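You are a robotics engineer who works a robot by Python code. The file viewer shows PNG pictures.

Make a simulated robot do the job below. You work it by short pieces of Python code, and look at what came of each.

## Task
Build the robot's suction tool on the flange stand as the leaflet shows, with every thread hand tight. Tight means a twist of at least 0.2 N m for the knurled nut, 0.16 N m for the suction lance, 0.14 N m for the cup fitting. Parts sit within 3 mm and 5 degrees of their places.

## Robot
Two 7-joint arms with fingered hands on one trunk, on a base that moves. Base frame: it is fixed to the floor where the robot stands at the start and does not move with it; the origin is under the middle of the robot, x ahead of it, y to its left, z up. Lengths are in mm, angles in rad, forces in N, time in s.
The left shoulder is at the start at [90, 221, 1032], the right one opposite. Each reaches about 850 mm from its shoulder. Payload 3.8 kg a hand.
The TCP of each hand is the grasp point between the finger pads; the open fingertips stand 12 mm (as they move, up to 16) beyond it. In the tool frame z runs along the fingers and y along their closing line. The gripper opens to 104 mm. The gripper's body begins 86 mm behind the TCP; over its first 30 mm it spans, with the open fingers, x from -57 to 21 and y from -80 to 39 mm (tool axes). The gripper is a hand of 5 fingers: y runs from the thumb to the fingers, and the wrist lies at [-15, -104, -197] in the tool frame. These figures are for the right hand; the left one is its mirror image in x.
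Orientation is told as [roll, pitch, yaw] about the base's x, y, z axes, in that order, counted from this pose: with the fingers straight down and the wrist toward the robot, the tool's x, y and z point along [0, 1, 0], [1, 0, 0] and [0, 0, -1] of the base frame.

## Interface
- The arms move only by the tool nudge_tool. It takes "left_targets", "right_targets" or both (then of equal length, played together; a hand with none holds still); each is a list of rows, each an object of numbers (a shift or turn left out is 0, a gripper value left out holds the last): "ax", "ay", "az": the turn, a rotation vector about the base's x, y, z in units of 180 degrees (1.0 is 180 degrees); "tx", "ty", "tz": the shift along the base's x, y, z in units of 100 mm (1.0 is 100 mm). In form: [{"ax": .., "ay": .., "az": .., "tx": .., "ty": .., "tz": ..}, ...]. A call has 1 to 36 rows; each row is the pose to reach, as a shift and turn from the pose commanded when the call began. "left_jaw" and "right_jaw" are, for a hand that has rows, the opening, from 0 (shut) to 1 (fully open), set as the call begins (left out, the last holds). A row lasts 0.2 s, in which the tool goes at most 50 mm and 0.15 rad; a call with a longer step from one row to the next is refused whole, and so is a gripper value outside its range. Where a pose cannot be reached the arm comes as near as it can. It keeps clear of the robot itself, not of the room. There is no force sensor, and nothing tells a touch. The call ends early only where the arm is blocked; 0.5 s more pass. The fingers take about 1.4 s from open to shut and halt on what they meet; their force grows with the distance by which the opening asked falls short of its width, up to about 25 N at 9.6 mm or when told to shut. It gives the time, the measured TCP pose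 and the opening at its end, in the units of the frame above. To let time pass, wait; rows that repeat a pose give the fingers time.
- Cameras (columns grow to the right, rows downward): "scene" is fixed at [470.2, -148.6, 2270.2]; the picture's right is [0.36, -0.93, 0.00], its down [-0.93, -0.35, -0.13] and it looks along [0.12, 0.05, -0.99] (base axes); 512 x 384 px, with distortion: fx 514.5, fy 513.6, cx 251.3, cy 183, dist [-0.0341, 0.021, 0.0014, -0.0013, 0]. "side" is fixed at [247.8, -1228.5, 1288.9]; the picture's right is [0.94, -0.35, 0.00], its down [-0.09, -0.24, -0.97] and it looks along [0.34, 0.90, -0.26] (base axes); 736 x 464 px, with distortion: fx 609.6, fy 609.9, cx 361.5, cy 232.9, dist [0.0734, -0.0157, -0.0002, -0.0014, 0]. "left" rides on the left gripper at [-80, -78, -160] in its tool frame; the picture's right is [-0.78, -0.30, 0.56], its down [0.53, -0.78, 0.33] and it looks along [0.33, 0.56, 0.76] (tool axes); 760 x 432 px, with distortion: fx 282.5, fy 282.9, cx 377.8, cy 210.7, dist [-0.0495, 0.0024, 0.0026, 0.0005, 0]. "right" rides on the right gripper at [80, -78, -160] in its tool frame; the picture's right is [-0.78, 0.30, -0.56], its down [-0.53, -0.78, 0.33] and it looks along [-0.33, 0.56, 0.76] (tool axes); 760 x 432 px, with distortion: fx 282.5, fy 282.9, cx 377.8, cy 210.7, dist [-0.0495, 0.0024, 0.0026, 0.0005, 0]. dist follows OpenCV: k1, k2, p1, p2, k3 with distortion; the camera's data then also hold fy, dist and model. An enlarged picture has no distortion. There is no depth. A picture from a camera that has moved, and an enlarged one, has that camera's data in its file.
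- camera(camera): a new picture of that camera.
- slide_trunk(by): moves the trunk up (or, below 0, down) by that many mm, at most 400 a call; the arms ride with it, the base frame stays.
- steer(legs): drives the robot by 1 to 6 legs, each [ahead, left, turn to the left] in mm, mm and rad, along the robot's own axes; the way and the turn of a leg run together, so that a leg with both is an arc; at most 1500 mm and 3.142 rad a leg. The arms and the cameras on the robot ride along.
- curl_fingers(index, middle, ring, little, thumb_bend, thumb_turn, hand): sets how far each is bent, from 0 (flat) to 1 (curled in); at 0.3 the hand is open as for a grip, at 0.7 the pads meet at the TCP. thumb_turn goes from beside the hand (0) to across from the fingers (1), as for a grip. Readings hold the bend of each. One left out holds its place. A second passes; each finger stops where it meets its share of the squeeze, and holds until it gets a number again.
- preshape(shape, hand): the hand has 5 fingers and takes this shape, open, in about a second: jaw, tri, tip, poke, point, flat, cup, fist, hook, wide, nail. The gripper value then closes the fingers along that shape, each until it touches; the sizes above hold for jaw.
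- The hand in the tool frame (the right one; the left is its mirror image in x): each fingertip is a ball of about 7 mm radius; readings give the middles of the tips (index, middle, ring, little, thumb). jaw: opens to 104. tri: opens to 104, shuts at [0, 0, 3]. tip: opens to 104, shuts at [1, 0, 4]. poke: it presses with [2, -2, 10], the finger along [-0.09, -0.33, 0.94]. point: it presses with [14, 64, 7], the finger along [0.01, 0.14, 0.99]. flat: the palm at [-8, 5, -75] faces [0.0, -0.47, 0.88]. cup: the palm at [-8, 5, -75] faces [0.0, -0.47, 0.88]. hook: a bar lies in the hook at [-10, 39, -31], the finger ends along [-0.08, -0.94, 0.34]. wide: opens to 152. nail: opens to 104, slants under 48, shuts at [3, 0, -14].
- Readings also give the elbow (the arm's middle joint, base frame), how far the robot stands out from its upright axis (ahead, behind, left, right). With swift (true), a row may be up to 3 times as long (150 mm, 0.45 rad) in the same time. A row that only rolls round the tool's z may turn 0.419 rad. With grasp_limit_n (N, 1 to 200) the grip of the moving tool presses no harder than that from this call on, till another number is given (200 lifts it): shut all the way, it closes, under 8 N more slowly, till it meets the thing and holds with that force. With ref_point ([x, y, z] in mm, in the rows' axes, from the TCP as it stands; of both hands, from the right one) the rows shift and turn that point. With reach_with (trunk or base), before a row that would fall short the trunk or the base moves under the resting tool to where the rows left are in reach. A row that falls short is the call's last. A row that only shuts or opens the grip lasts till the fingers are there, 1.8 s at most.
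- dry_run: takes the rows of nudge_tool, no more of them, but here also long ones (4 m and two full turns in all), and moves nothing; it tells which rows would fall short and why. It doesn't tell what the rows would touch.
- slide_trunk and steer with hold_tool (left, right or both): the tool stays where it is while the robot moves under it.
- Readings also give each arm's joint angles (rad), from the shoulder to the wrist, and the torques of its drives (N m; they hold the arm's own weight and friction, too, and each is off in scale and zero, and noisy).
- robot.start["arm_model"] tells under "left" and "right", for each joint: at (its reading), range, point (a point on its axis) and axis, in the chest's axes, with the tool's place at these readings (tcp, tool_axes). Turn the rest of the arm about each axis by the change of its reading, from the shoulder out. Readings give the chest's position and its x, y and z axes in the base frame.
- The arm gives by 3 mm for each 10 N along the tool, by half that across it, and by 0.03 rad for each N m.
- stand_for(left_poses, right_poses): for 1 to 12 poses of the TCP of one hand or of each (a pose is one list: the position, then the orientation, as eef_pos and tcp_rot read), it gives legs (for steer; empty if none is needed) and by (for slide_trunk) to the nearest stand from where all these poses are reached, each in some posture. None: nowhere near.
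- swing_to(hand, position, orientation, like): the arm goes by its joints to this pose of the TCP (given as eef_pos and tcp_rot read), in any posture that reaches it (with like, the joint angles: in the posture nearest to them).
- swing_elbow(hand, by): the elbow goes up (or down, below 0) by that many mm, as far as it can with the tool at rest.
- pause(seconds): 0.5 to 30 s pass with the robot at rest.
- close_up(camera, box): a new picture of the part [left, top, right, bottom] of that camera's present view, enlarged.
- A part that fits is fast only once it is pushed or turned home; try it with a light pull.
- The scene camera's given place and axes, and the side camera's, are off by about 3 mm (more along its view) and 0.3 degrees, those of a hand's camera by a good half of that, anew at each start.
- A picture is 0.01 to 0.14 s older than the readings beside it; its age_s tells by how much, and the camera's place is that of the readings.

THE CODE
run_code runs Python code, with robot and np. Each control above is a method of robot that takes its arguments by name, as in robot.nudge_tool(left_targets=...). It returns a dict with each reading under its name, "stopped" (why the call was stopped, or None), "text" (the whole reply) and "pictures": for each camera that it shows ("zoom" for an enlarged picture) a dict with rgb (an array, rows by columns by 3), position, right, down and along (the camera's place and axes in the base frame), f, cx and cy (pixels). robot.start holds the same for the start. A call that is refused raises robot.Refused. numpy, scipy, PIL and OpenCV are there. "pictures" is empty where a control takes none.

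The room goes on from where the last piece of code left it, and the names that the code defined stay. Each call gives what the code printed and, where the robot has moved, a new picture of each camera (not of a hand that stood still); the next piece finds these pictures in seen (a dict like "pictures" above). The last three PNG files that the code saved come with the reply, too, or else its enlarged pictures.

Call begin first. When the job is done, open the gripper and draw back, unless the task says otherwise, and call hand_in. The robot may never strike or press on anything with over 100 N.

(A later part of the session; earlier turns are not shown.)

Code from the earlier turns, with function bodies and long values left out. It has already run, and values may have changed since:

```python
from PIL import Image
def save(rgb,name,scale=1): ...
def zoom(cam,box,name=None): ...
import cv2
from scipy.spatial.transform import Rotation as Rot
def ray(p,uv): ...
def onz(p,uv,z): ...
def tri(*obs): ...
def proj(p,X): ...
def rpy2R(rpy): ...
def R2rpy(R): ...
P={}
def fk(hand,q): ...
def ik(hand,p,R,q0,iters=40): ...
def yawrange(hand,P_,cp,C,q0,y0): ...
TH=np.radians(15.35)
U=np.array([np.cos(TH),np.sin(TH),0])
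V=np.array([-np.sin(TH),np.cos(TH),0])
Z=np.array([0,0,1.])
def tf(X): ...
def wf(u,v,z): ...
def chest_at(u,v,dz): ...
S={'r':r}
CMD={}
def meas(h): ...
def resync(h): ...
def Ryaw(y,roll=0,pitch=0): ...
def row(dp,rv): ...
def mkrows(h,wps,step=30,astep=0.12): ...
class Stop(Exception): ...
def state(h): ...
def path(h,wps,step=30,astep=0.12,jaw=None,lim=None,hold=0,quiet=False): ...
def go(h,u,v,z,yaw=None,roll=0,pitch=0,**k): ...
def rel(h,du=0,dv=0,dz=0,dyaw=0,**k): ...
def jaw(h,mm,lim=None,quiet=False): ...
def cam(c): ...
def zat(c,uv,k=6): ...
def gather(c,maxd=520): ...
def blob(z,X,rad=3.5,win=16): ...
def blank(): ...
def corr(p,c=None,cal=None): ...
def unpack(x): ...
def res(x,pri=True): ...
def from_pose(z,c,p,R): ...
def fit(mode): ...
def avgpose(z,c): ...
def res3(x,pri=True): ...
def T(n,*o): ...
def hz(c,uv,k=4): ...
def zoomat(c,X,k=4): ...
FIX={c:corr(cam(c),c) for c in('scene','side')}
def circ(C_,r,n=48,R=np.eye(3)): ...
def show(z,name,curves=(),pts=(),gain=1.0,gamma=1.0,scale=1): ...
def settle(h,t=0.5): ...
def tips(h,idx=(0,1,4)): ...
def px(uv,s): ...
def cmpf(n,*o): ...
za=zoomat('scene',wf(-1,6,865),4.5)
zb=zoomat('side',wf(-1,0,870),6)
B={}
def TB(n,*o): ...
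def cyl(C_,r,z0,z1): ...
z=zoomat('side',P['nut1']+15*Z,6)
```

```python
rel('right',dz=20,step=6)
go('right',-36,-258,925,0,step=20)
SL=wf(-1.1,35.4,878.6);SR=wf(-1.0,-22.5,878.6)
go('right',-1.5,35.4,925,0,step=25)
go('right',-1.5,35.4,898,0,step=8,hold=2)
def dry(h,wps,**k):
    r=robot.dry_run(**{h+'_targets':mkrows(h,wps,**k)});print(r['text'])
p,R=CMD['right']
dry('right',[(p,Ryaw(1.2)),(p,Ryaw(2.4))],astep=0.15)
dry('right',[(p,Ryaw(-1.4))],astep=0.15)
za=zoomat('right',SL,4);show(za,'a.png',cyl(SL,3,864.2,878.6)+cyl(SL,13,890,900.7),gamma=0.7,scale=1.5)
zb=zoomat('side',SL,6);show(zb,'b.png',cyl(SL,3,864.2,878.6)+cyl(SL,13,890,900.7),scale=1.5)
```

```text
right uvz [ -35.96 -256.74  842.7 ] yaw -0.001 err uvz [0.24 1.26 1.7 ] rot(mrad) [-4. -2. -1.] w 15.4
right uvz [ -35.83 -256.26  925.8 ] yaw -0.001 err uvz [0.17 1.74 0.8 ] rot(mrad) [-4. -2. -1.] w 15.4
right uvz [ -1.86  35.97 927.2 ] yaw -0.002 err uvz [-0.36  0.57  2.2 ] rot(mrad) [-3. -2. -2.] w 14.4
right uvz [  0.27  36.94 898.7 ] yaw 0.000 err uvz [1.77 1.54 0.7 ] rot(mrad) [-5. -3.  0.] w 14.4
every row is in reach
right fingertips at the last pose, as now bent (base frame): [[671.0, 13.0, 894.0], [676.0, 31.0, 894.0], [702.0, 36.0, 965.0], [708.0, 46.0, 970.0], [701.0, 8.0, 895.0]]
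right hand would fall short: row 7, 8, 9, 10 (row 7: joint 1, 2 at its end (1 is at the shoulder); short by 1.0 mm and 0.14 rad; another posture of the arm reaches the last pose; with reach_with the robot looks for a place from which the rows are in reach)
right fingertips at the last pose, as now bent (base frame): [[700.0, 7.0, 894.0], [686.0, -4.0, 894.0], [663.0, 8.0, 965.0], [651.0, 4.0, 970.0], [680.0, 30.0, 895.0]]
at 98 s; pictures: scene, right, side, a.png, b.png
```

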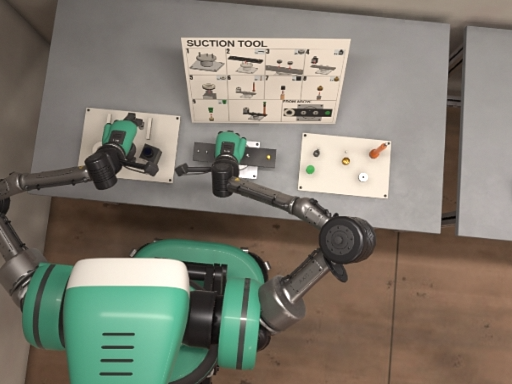

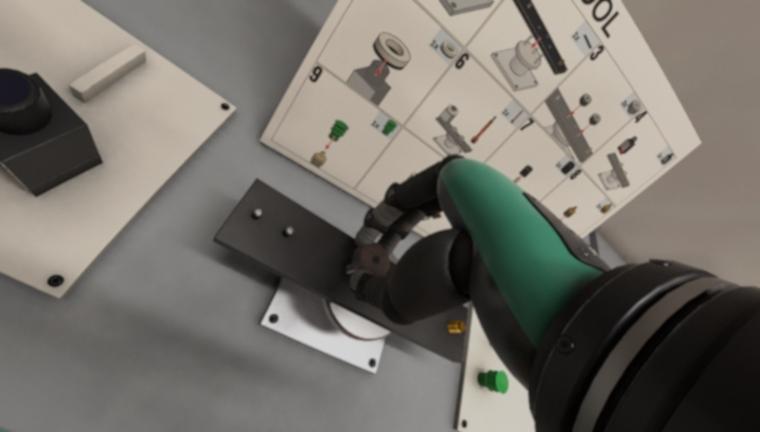

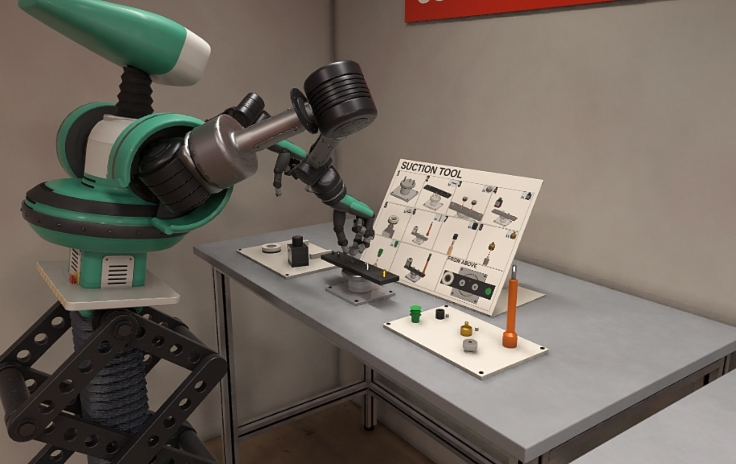

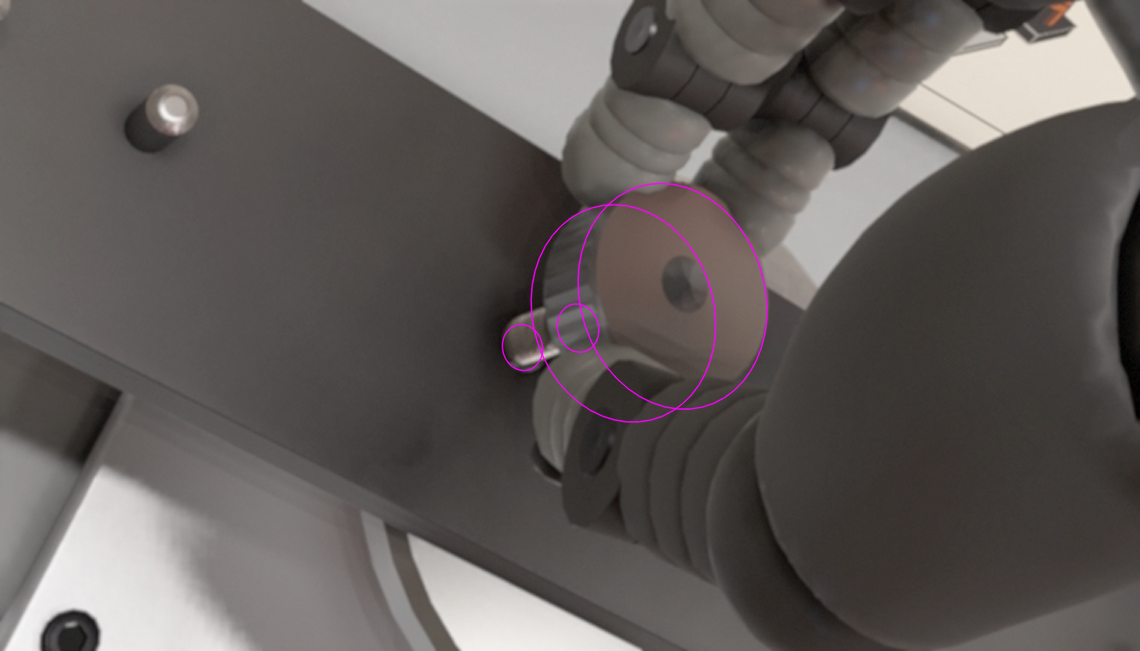

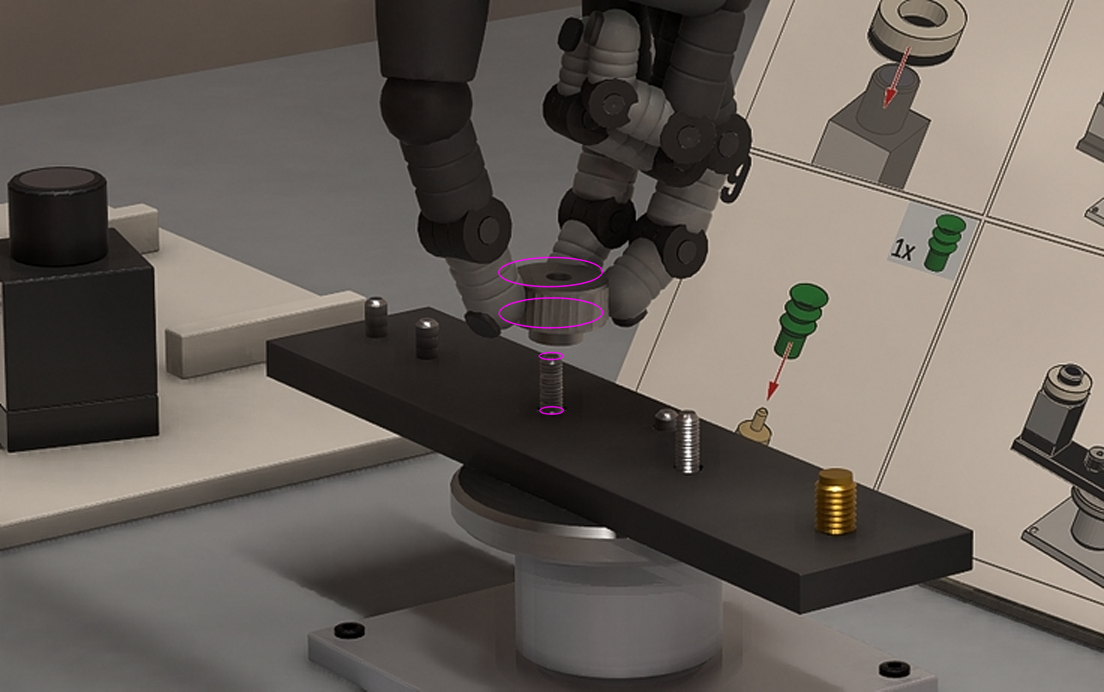

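```python
wp=[(wf(-110,230,980),Ryaw(-0.8)),(wf(-120,200,870),Ryaw(-0.8))]
dry('left',wp)
path('left',wp,jaw=0.25,hold=1)
print(tf(S['r']['left_elbow']),S['r']['left_joint angles'],state('right'))
zc=zoomat('left',SL+5*Z,6);show(zc,'a.png',cyl(SL,3,864.2,878.6)+cyl(SL,13,890,900.7),gamma=0.7,scale=1.5)
zb=zoomat('side',SL,6);show(zb,'b.png',cyl(SL,3,864.2,878.6)+cyl(SL,13,890,900.7),scale=1.5)
```

```text
every row is in reach
left fingertips at the last pose, as now bent (base frame): [[562.0, 112.0, 866.0], [571.0, 128.0, 866.0], [537.0, 166.0, 926.0], [541.0, 176.0, 932.0], [493.0, 163.0, 867.0]]
left uvz [-118.53  198.77  870.  ] yaw -0.801 err uvz [ 1.47 -1.23  0.  ] rot(mrad) [-6. -4. -1.] w 24.6
[-261.92  603.46 1038.1 ] [1.192, 1.009, -1.257, 2.489, 0.88, -1.168, 0.672] right uvz [  0.25  36.85 899.  ] yaw 0.000 err uvz [1.75 1.45 1.  ] rot(mrad) [-5. -3.  0.] w 15.0
at 101 s; pictures: scene, left, side, a.png, b.png
```

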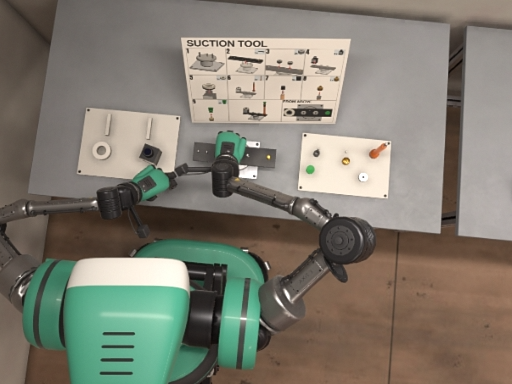

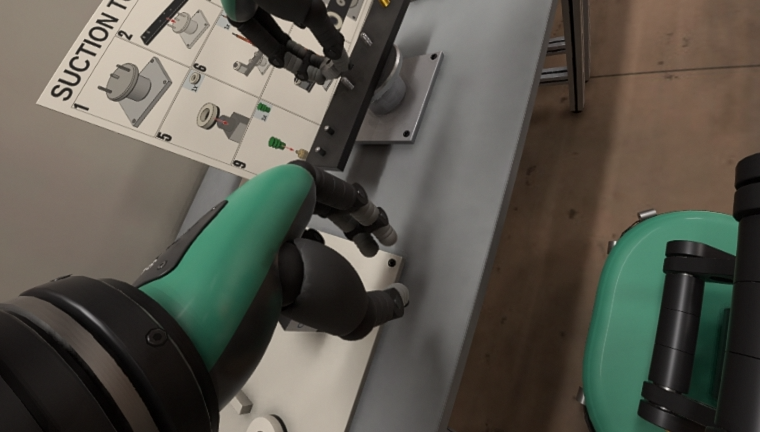

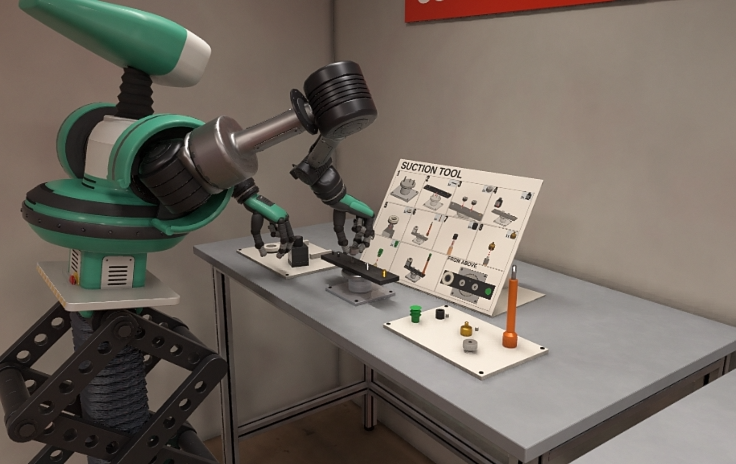

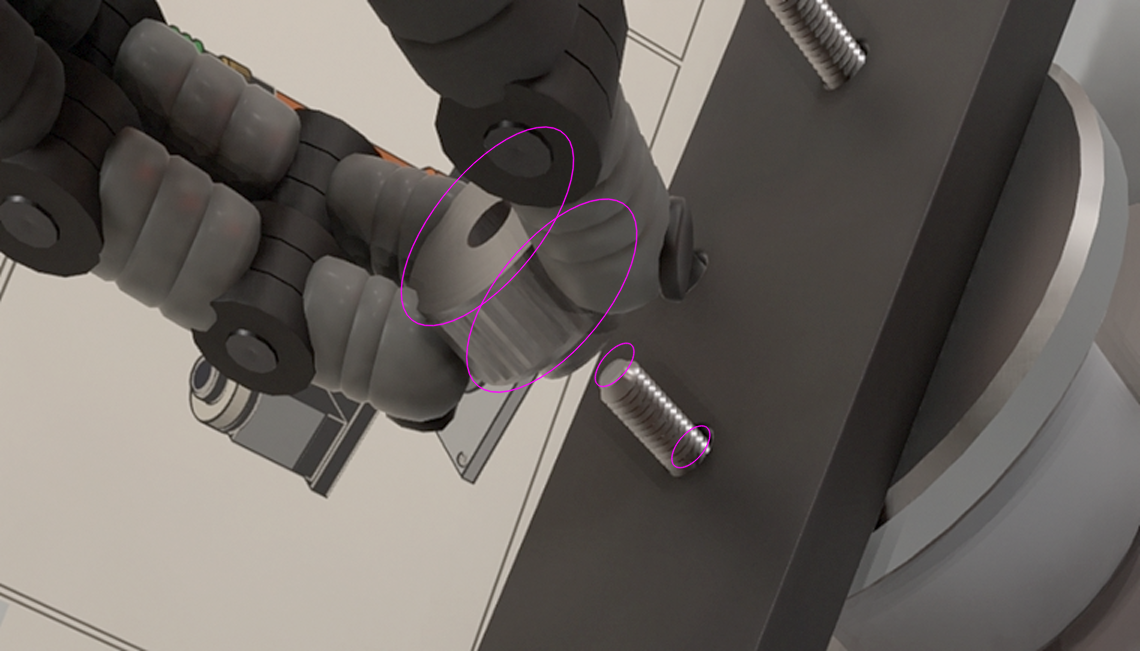

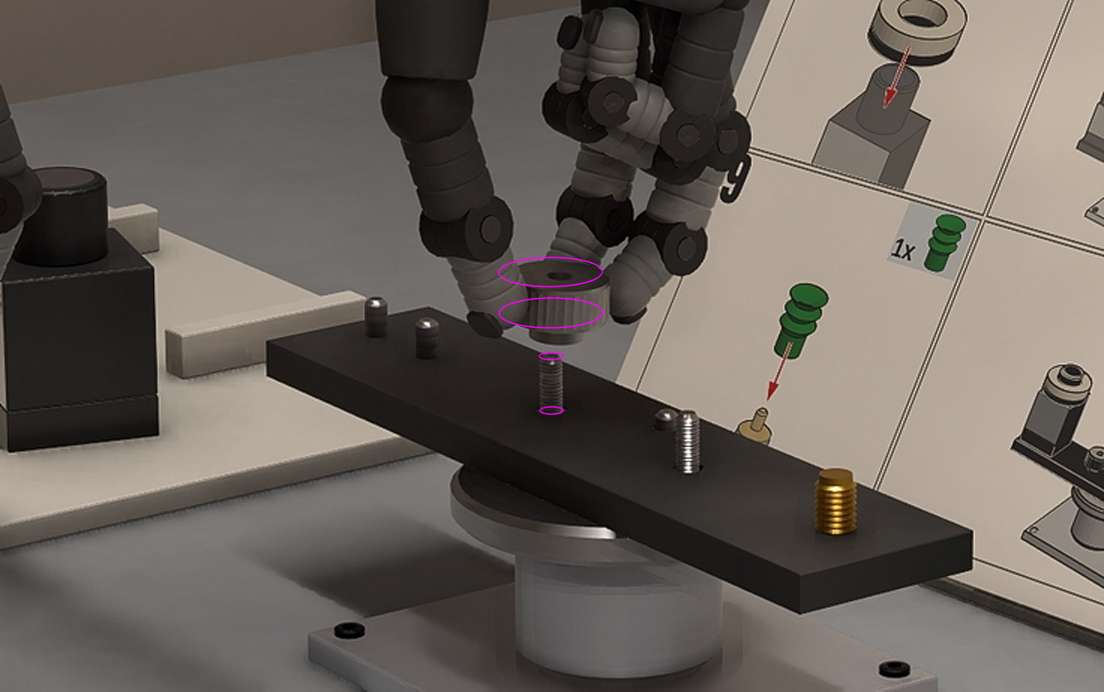

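```python
def rect(z,X,w=24,zlo=-18,zhi=30,s=12,gamma=0.7,gain=1.0):
    X=np.array(X,float);d=X-z['position'];dh=np.array([d[0],d[1],0]);dh/=np.linalg.norm(dh)
    e=np.array([dh[1],-dh[0],0]);n=d/np.linalg.norm(d);up=np.cross(e,n);ce=up[2]
    xs=np.arange(-w*s,w*s)/s;ys=np.arange(zhi*s,zlo*s,-1)/s
    G=X+xs[None,:,None]*e+ys[:,None,None]*Z-z['position']
    dd=G@z['along'];mx=z['cx']+z['f']*(G@z['right'])/dd;my=z['cy']+z['f']*(G@z['down'])/dd
    im=cv2.remap(np.clip(255*(z['rgb']/255.*gain)**gamma,0,255).astype(np.uint8),mx.astype(np.float32),my.astype(np.float32),cv2.INTER_CUBIC)
    H,W=im.shape[:2]
    for y in range(0,H,12): im[y:y+4,w*s]=(255,0,255)
    for k in range(-w,w):
        L=12 if k%5==0 else 5
        im[:L,(k+w)*s]=(255,255,0);im[H-L:,(k+w)*s]=(255,255,0)
    for k in range(zlo+1,zhi+1):
        L=12 if k%5==0 else 5;y=(zhi-k)*s;im[y,:L]=(255,255,0)
        if k%10==0:
            cv2.putText(im,str(k),(14,y+4),0,0.4,(255,255,0),1)
            for x in range(40,W,24): im[y,x:x+3]=(0,255,255)
    cv2.putText(im,f"{z['cam']} e=({e@U:.2f},{e@V:.2f}) el={np.degrees(np.arccos(ce)):.0f}",(40,28),0,0.5,(255,255,0),1)
    info=dict(z=z,X=X,e=e,w=w,zhi=zhi,s=s)
    return im,info
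RV={}
def views(X,cs=('side','left'),name='a.png',k=None,**kw):
    ims=[];off=0;RV.clear()
    zc_=(kw.get('zlo',-18)+kw.get('zhi',30))/2
    for c in cs:
        z=zoomat(c,np.array(X)+zc_*Z,(k or {}).get(c,{'side':6,'left':5,'right':3,'scene':6}[c]))
        im,info=rect(z,X,**kw);info['off']=off;off+=im.shape[1];ims.append(im);RV[c]=info
    Image.fromarray(np.hstack(ims)).save(name)
def rp(c,xy):
    i=RV[c];Q=i['X']+((xy[0]-i['off'])/i['s']-i['w'])*i['e']+(i['zhi']-xy[1]/i['s'])*Z
    return i['z'],proj(i['z'],Q)
views(SL)
```

```text
at 101 s; pictures: a.png
```

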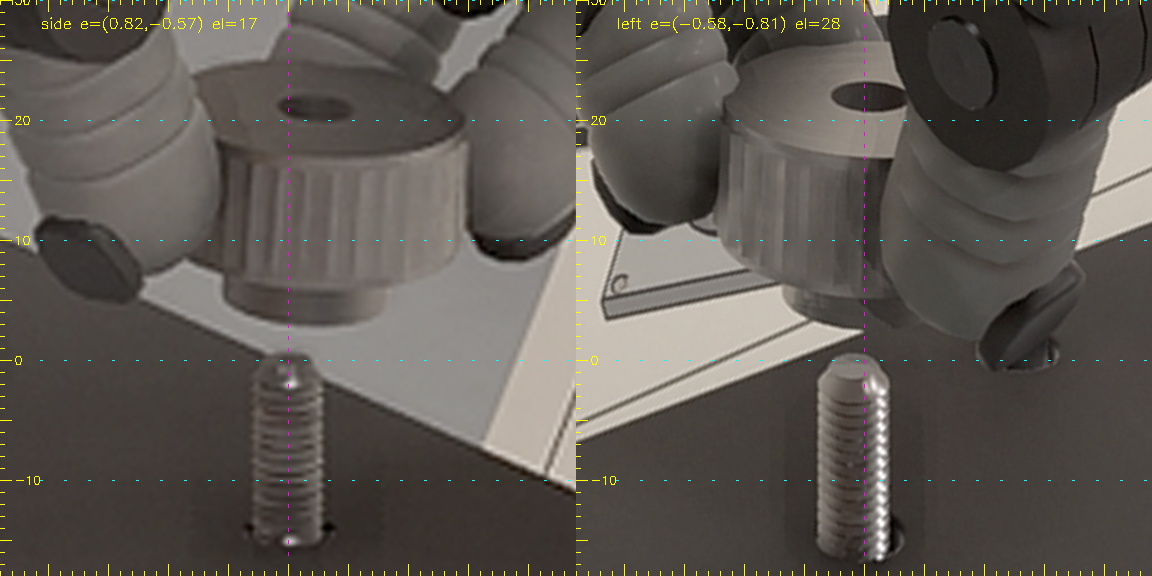

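```python
def tilt(h,pivot,ru,rv,dp=np.zeros(3),**k):
    p,R=CMD[h];dR=Rot.from_rotvec(ru*U+rv*V).as_matrix()
    return path(h,[(pivot+dR@(p-pivot)+dp,dR@R)],**k)
def turn(h,axis,ang,dz=0,astep=0.14,**k):
    p,R=CMD[h];n=int(np.ceil(abs(ang)/astep));wp=[]
    for i in range(1,n+1):
        dR=Rot.from_euler('z',ang*i/n).as_matrix()
        wp.append((axis+dR@(p-axis)+dz*i/n*Z,dR@R))
    return path(h,wp,astep=astep+0.001,**k)
def off2(a,b,cs=('side','left')):
    A=np.array([[RV[c]['e']@U,RV[c]['e']@V] for c in cs]);return np.linalg.solve(A,[a,b])
tilt('right',SL+5*Z,-0.043,-0.031,-0.45*U+1.77*V,hold=1)
turn('right',SL,1.8,hold=2)
print(tf(S['r']['right_elbow']),S['r']['right_joint angles'],S['r']['chest position'],state('left'))
views(SL)
```

```text
right uvz [ -2.81  38.93 898.7 ] yaw 0.000 err uvz [-0.41  1.14  0.73] rot(mrad) [-2. -7. -1.] w 15.4
right uvz [ -4.44  34.5  899.2 ] yaw 1.799 err uvz [-1.31  0.91  1.23] rot(mrad) [ 6. -4. -2.] w 14.3
[-214.98 -275.   1178.7 ] [-1.086, 2.276, 1.07, 1.73, 2.416, -0.972, -1.326] [215.8, 4.4, 1132.6] left uvz [-118.77  198.63  870.4 ] yaw -0.801 err uvz [ 1.23 -1.37  0.4 ] rot(mrad) [-6. -4. -1.] w 24.6
at 105 s; pictures: scene, right, side, a.png
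```

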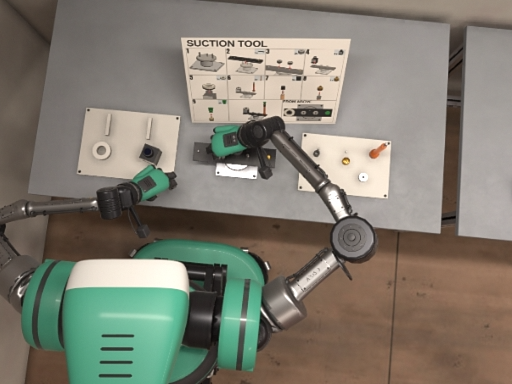

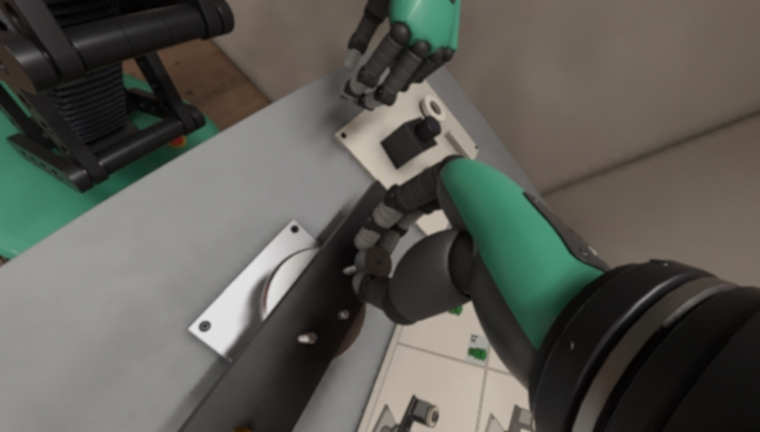

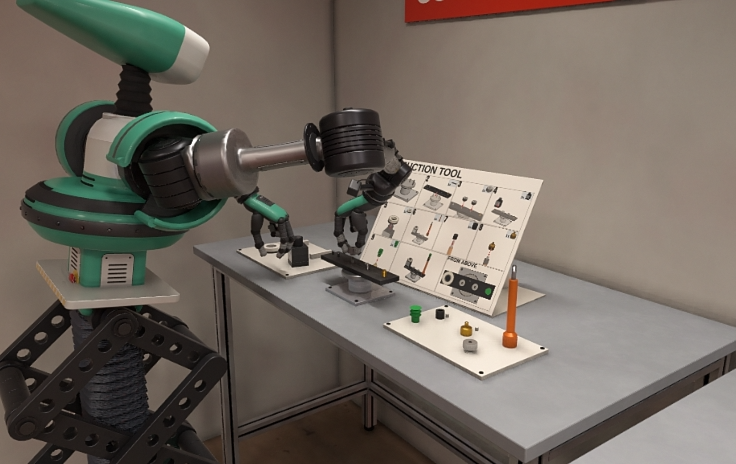

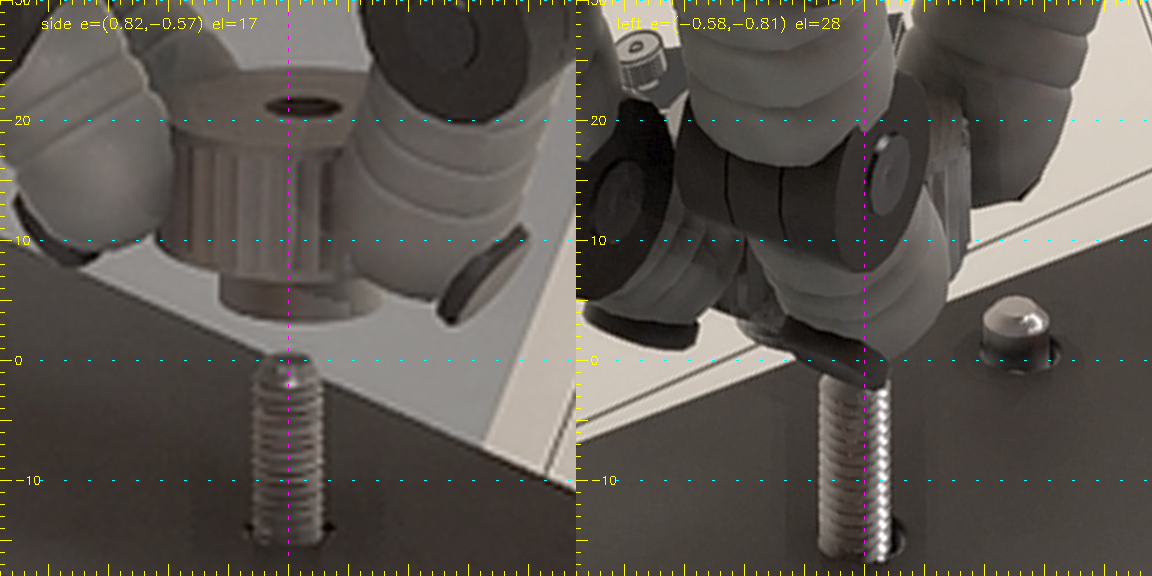

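```python
print(S['r']['right_fingertips'],S['r']['right_bend'])
p,R=CMD['right'];CMD['right']=(p+0.5*U+1.5*V+1.2*Z,R)
rel('right',du=-2.6,dv=-1.7,hold=2)
views(SL,name='a.png')
turn('right',SL,-1.2,hold=2)
views(SL,name='b.png')
turn('right',SL,-1.2,hold=2)
views(SL,name='c.png')
print(S['r']['right_fingertips'],S['r']['right_bend'],S['r']['right_joint angles'])
```

```text
[[7.6, 10.7, 2.4], [-9.3, 17.6, 3.7], [-25.7, -3.7, -66.5], [-37.5, -5.0, -70.7], [-2.4, -16.2, 2.8]] [0.68, 0.62, 1.0, 1.0, 0.63, 1.0]
right uvz [ -5.84  33.95 896.9 ] yaw 1.799 err uvz [-0.6   0.56 -2.27] rot(mrad) [ 5. -1. -2.] w 14.9
right uvz [ -6.73  36.38 898.6 ] yaw 0.600 err uvz [-2.26 -2.15 -0.57] rot(mrad) [ 1. -2. -1.] w 14.8
right uvz [ -1.74  39.05 897.7 ] yaw -0.599 err uvz [-2.33 -0.62 -1.47] rot(mrad) [-0. -2.  0.] w 4.9
[[8.4, 8.5, 3.4], [-9.5, 6.1, 2.7], [-25.4, -7.2, -60.2], [-36.4, -7.9, -66.2], [0.8, -3.4, 0.2]] [0.7, 0.71, 0.98, 0.99, 0.69, 1.0] [-1.136, 2.562, 1.161, 2.07, 1.08, -1.606, 2.101]
at 112 s; pictures: scene, right, side, a.png, b.png, c.png
```

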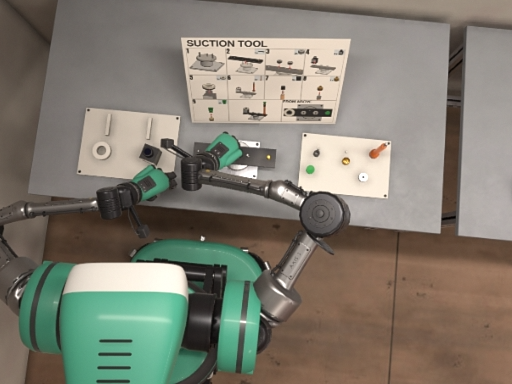

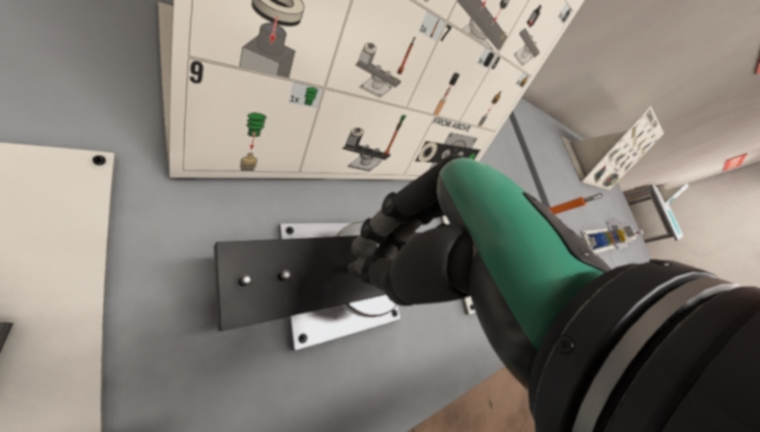

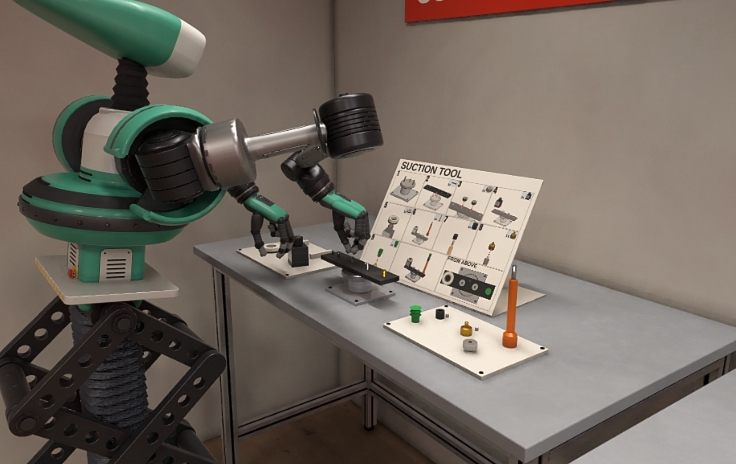

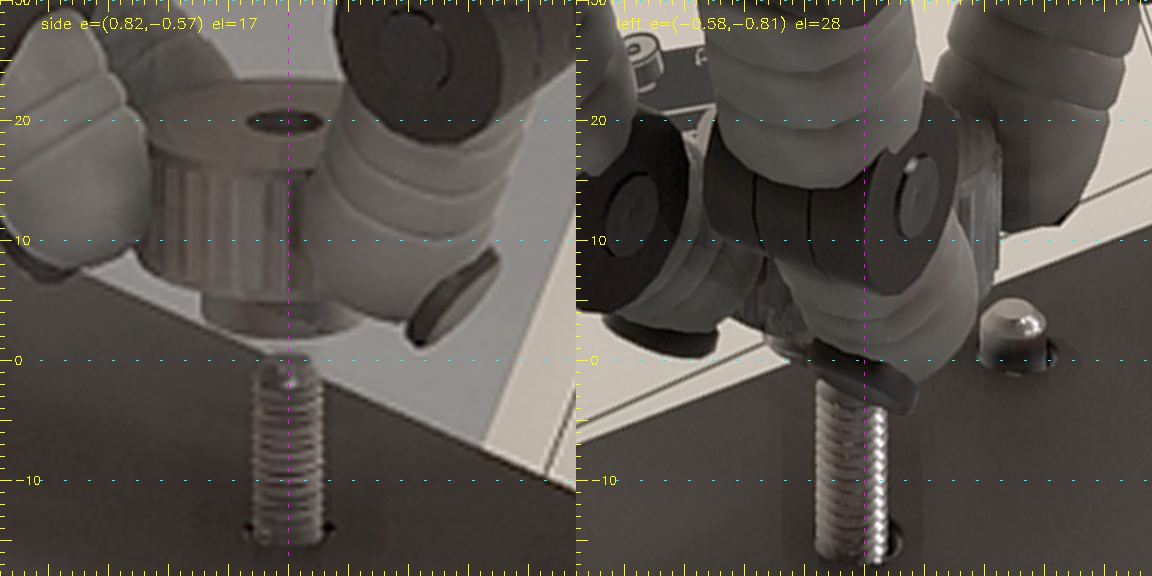

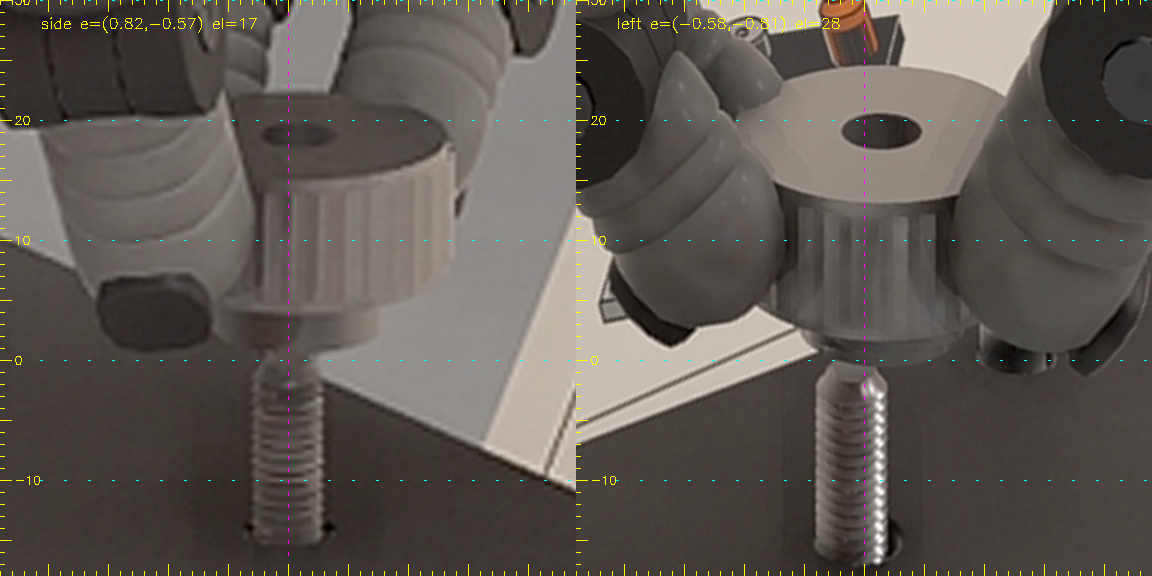

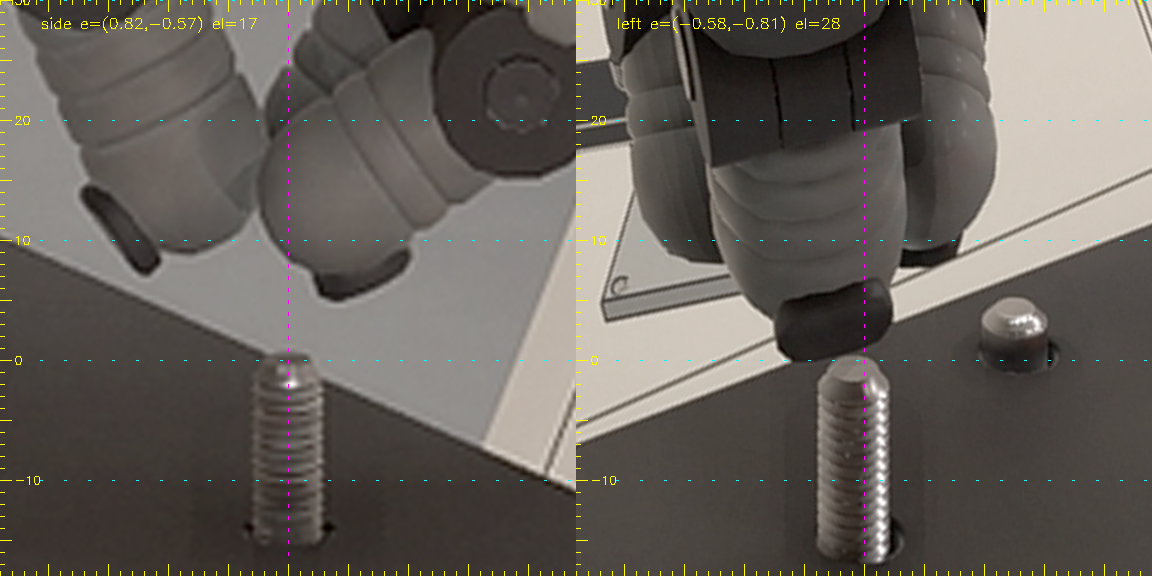

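```python
r=robot.pause(seconds=3);S['r']=r
z1=zoom('scene',[120,190,290,318],'a.png')
z2=zoom('scene',[0,150,330,383],'b.png')
```

```text
at 115 s; pictures: scene, side, a.png, b.png
```

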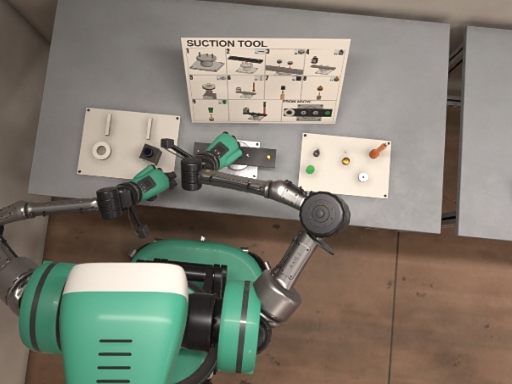

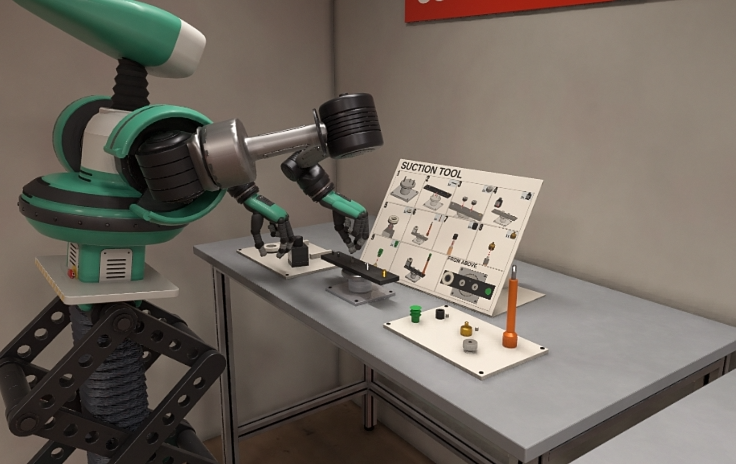

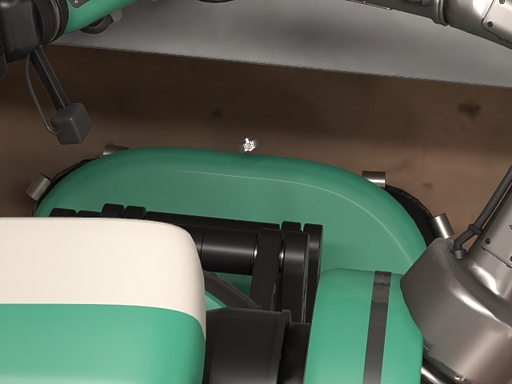

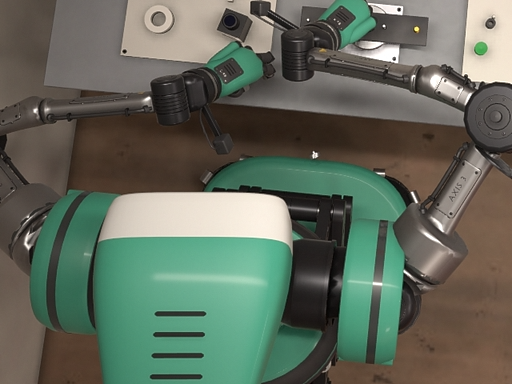

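```python
z1=hz('scene',(202,238),6);show(z1,'a.png',scale=2)
X0=onz(z1,proj(z1,onz(FIX['scene'],(202.5,238),13)),13);print(X0,tf(X0))
z2=zoomat('left',X0,4);show(z2,'b.png',pts=[X0])
for zz in (10,30,60,80,120,200):
    for pit in (0,0.3,0.5):
        try:
            r=robot.stand_for(right_poses=[[X0[0]-300,X0[1],zz,0,pit,TH]]);print(zz,pit,r['text'][:200])
        except Exception as ex: print(zz,pit,'ref',ex)
```

```text
[432.22  75.36  13.  ] [-231.26  161.64   13.  ]
10 0 legs: None
by: None
10 0.3 legs: None
by: None
10 0.5 legs: None
by: None
30 0 legs: None
by: None
30 0.3 legs: None
by: None
30 0.5 legs: None
by: None
60 0 legs: None
by: None
60 0.3 legs: None
by: None
60 0.5 legs: None
by: None
80 0 legs: None
by: None
80 0.3 legs: None
by: None
80 0.5 legs: [[-375.0, 75.0, 0.0], [0.0, 0.0, 1.047]]
by: -200.0
120 0 legs: [[-300.0, 375.0, 0.0]]
by: -200.0
120 0.3 legs: [[-300.0, 300.0, 0.0]]
by: -200.0
120 0.5 legs: [[-225.0, 375.0, 0.0]]
by: -200.0
200 0 legs: [[-300.0, 300.0, 0.0]]
by: -200.0
200 0.3 legs: [[-300.0, 300.0, 0.0]]
by: -200.0
200 0.5 legs: [[-300.0, 300.0, 0.0]]
by: -200.0
at 115 s; pictures: scene, side, a.png, b.png
```

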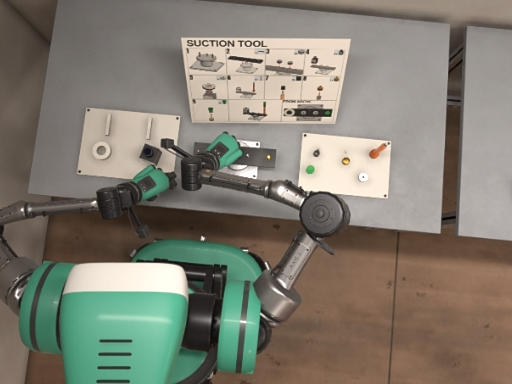

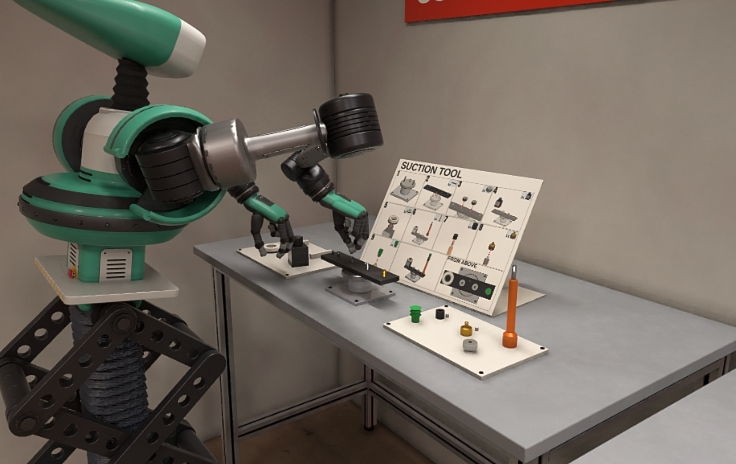

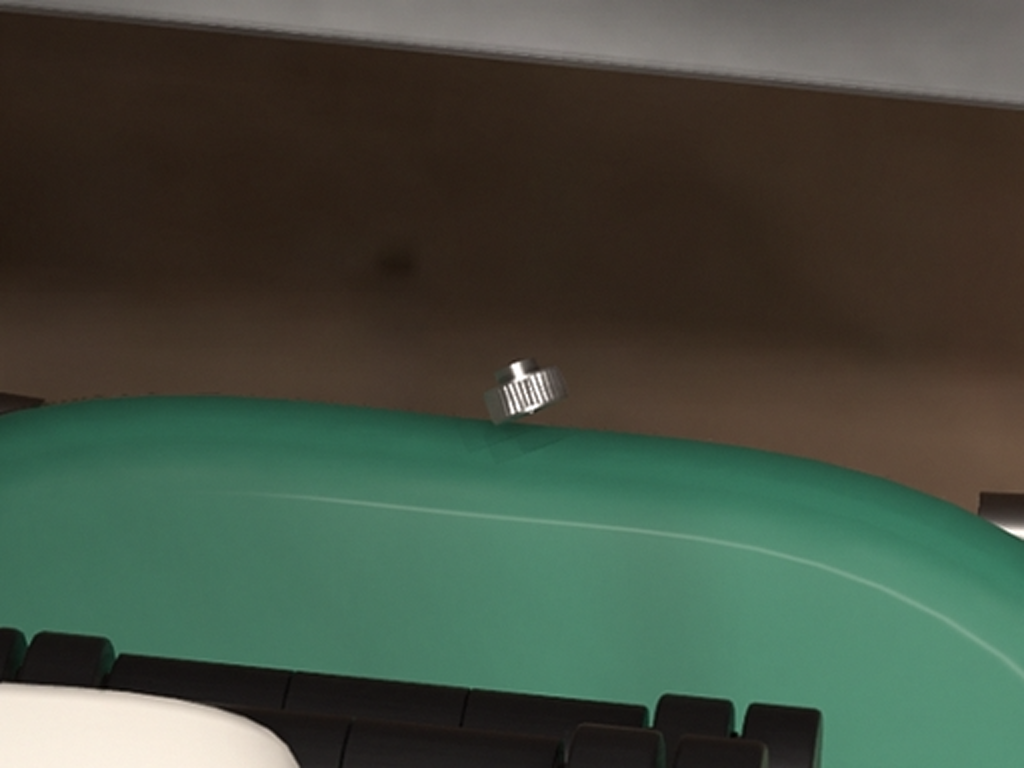

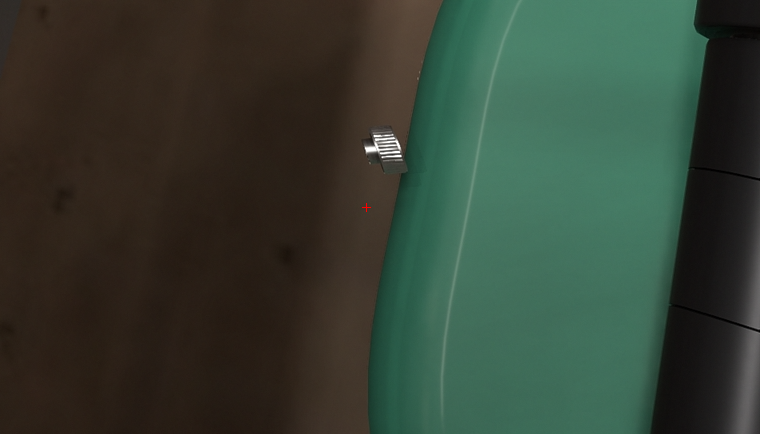

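```python
NX,e=tri((z1,px((525,393),2)),(z2,(387,149)));print(NX,tf(NX),e)
d=np.linalg.norm(NX-z1['position']);print('dia',np.hypot(565-486,378-405)/2*d/z1['f'])
print(S['r']['robot x, y, heading'],S['r']['chest position'],S['r']['chest axes'],S['r']['trunk travel left (down, up)'])
z3=zoom('side',[0,280,290,463],'a.png')
z2=zoomat('left',NX,6);show(z2,'b.png',pts=[NX],gamma=0.7)
```

```text
[434.6   49.44 266.31] [-235.83  136.02  266.31] [0.73, 0.73]
dia 27.336493091159266
[194.9, -1.1, 0.265] [212.9, 4.6, 1141.9] [[0.9531, 0.2608, -0.1534], [-0.264, 0.9645, 0.0], [0.148, 0.0405, 0.9882]] [-215.0, 241.0]
at 115 s; pictures: a.png, b.png
```

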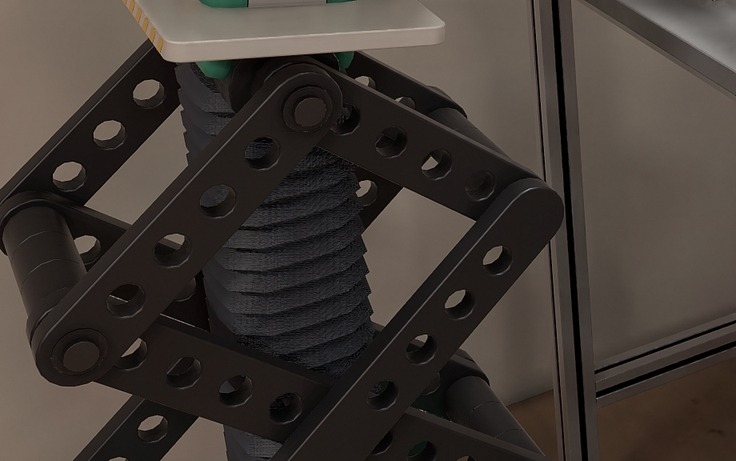

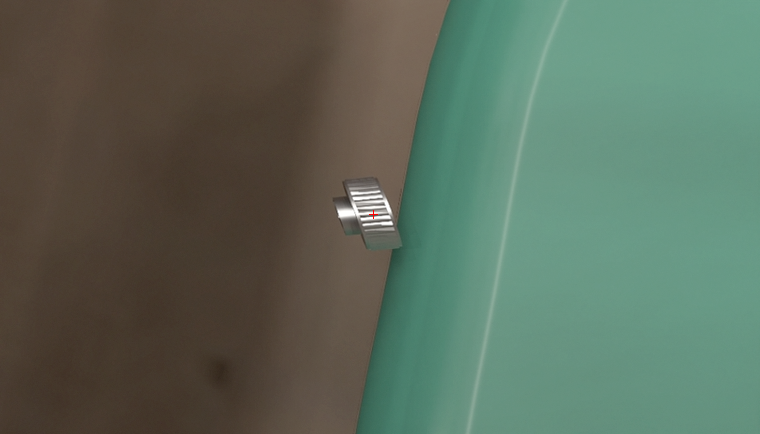

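```python
jaw('right',35)
rel('right',dz=60,step=15)
go('right',-30,-100,1020,0.2)
for h in('right','left'):
  for yaw in (24,114,204,-66):
    for (ro,pi_) in ((0,0),(0.5,0),(-0.5,0),(0,0.4),(0,-0.4)):
        pose=[float(NX[0]),float(NX[1]),float(NX[2]+4),ro,pi_,float((TH+np.radians(yaw)+np.pi)%(2*np.pi)-np.pi)]
        r=robot.stand_for(**{h+'_poses':[pose]});print(h,yaw,ro,pi_,r['text'].replace('\n',' '))
```

```text
right uvz [ -1.71  39.15 897.8 ] yaw -0.597 err uvz [-2.31 -0.52 -1.37] rot(mrad) [-0. -2.  2.] w 35.9 [[7.8, 23.7, 4.5], [-9.3, 23.4, 3.3], [-25.2, -7.6, -55.6], [-36.9, -8.3, -62.3], [-0.6, -26.0, 2.8]]
right uvz [  1.07  40.98 957.1 ] yaw -0.597 err uvz [ 0.48  1.31 -2.07] rot(mrad) [-0. -2.  2.] w 36.0
right uvz [ -28.08 -102.22 1018.7 ] yaw 0.202 err uvz [ 1.92 -2.22 -1.3 ] rot(mrad) [ 1. -2.  2.] w 36.0
right 24 0 0 legs: [[-75.0, 75.0, 0.0]] by: -200.0
right 24 0.5 0 legs: [[-75.0, 75.0, 0.0]] by: -200.0
right 24 -0.5 0 legs: [[-150.0, 75.0, 0.0]] by: -200.0
right 24 0 0.4 legs: [[-75.0, -75.0, 0.0]] by: -200.0
right 24 0 -0.4 legs: [[-150.0, 0.0, 0.0]] by: -200.0
right 114 0 0 legs: [[-75.0, 75.0, 0.0]] by: -200.0
right 114 0.5 0 legs: [[-75.0, 0.0, 0.0], [0.0, 0.0, 0.524]] by: -200.0
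right 114 -0.5 0 legs: [[-75.0, 75.0, 0.0]] by: -200.0
right 114 0 0.4 legs: [[-75.0, 150.0, 0.0]] by: -200.0
right 114 0 -0.4 legs: [[0.0, 150.0, 0.0]] by: -200.0
right 204 0 0 legs: [[-75.0, 150.0, 0.0]] by: -200.0
right 204 0.5 0 legs: [[0.0, 225.0, 0.0]] by: -200.0
right 204 -0.5 0 legs: [[0.0, 225.0, 0.0]] by: -200.0
right 204 0 0.4 legs: [[-150.0, 75.0, 0.0]] by: -200.0
right 204 0 -0.4 legs: [[0.0, 150.0, 0.0], [0.0, 0.0, 0.524]] by: -200.0
right -66 0 0 legs: [[-75.0, 75.0, 0.0]] by: -200.0
right -66 0.5 0 legs: [[-150.0, 225.0, 0.0]] by: -200.0
right -66 -0.5 0 legs: [[0.0, 225.0, 0.0]] by: -200.0
right -66 0 0.4 legs: [[-75.0, 75.0, 0.0]] by: -200.0
right -66 0 -0.4 legs: [[-75.0, 300.0, 0.0]] by: -200.0
left 24 0 0 legs: [[-75.0, -150.0, 0.0]] by: -200.0
left 24 0.5 0 legs: [[-75.0, -150.0, 0.0]] by: -200.0
left 24 -0.5 0 legs: [[-150.0, -75.0, 0.0]] by: -200.0
left 24 0 0.4 legs: [[-75.0, 0.0, 0.0]] by: -200.0
left 24 0 -0.4 legs: [[-150.0, -225.0, 0.0]] by: -200.0
left 114 0 0 legs: [[-75.0, -150.0, 0.0]] by: -200.0
left 114 0.5 0 legs: [[0.0, -225.0, 0.0]] by: -200.0
left 114 -0.5 0 legs: [[-75.0, -150.0, 0.0], [0.0, 0.0, -0.262]] by: -200.0
left 114 0 0.4 legs: [[-75.0, -75.0, 0.0]] by: -200.0
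left 114 0 -0.4 legs: [[0.0, -225.0, 0.0], [0.0, 0.0, -0.262]] by: -200.0
left 204 0 0 legs: [[-75.0, -150.0, 0.0]] by: -200.0
left 204 0.5 0 legs: [[-75.0, -150.0, 0.0]] by: -200.0
left 204 -0.5 0 legs: [[75.0, -300.0, 0.0]] by: -200.0
left 204 0 0.4 legs: [[-75.0, -150.0, 0.0]] by: -200.0
left 204 0 -0.4 legs: [[75.0, -300.0, 0.0]] by: -200.0
left -66 0 0 legs: [[-75.0, 0.0, 0.0]] by: -200.0
left -66 0.5 0 legs: [[-150.0, 0.0, 0.0]] by: -200.0
left -66 -0.5 0 legs: [[-75.0, -75.0, 0.0]] by: -200.0
left -66 0 0.4 legs: [[-75.0, 0.0, 0.0]] by: -200.0
left -66 0 -0.4 legs: [[-75.0, 0.0, 0.0]] by: -200.0
at 119 s; pictures: scene, right, side
```

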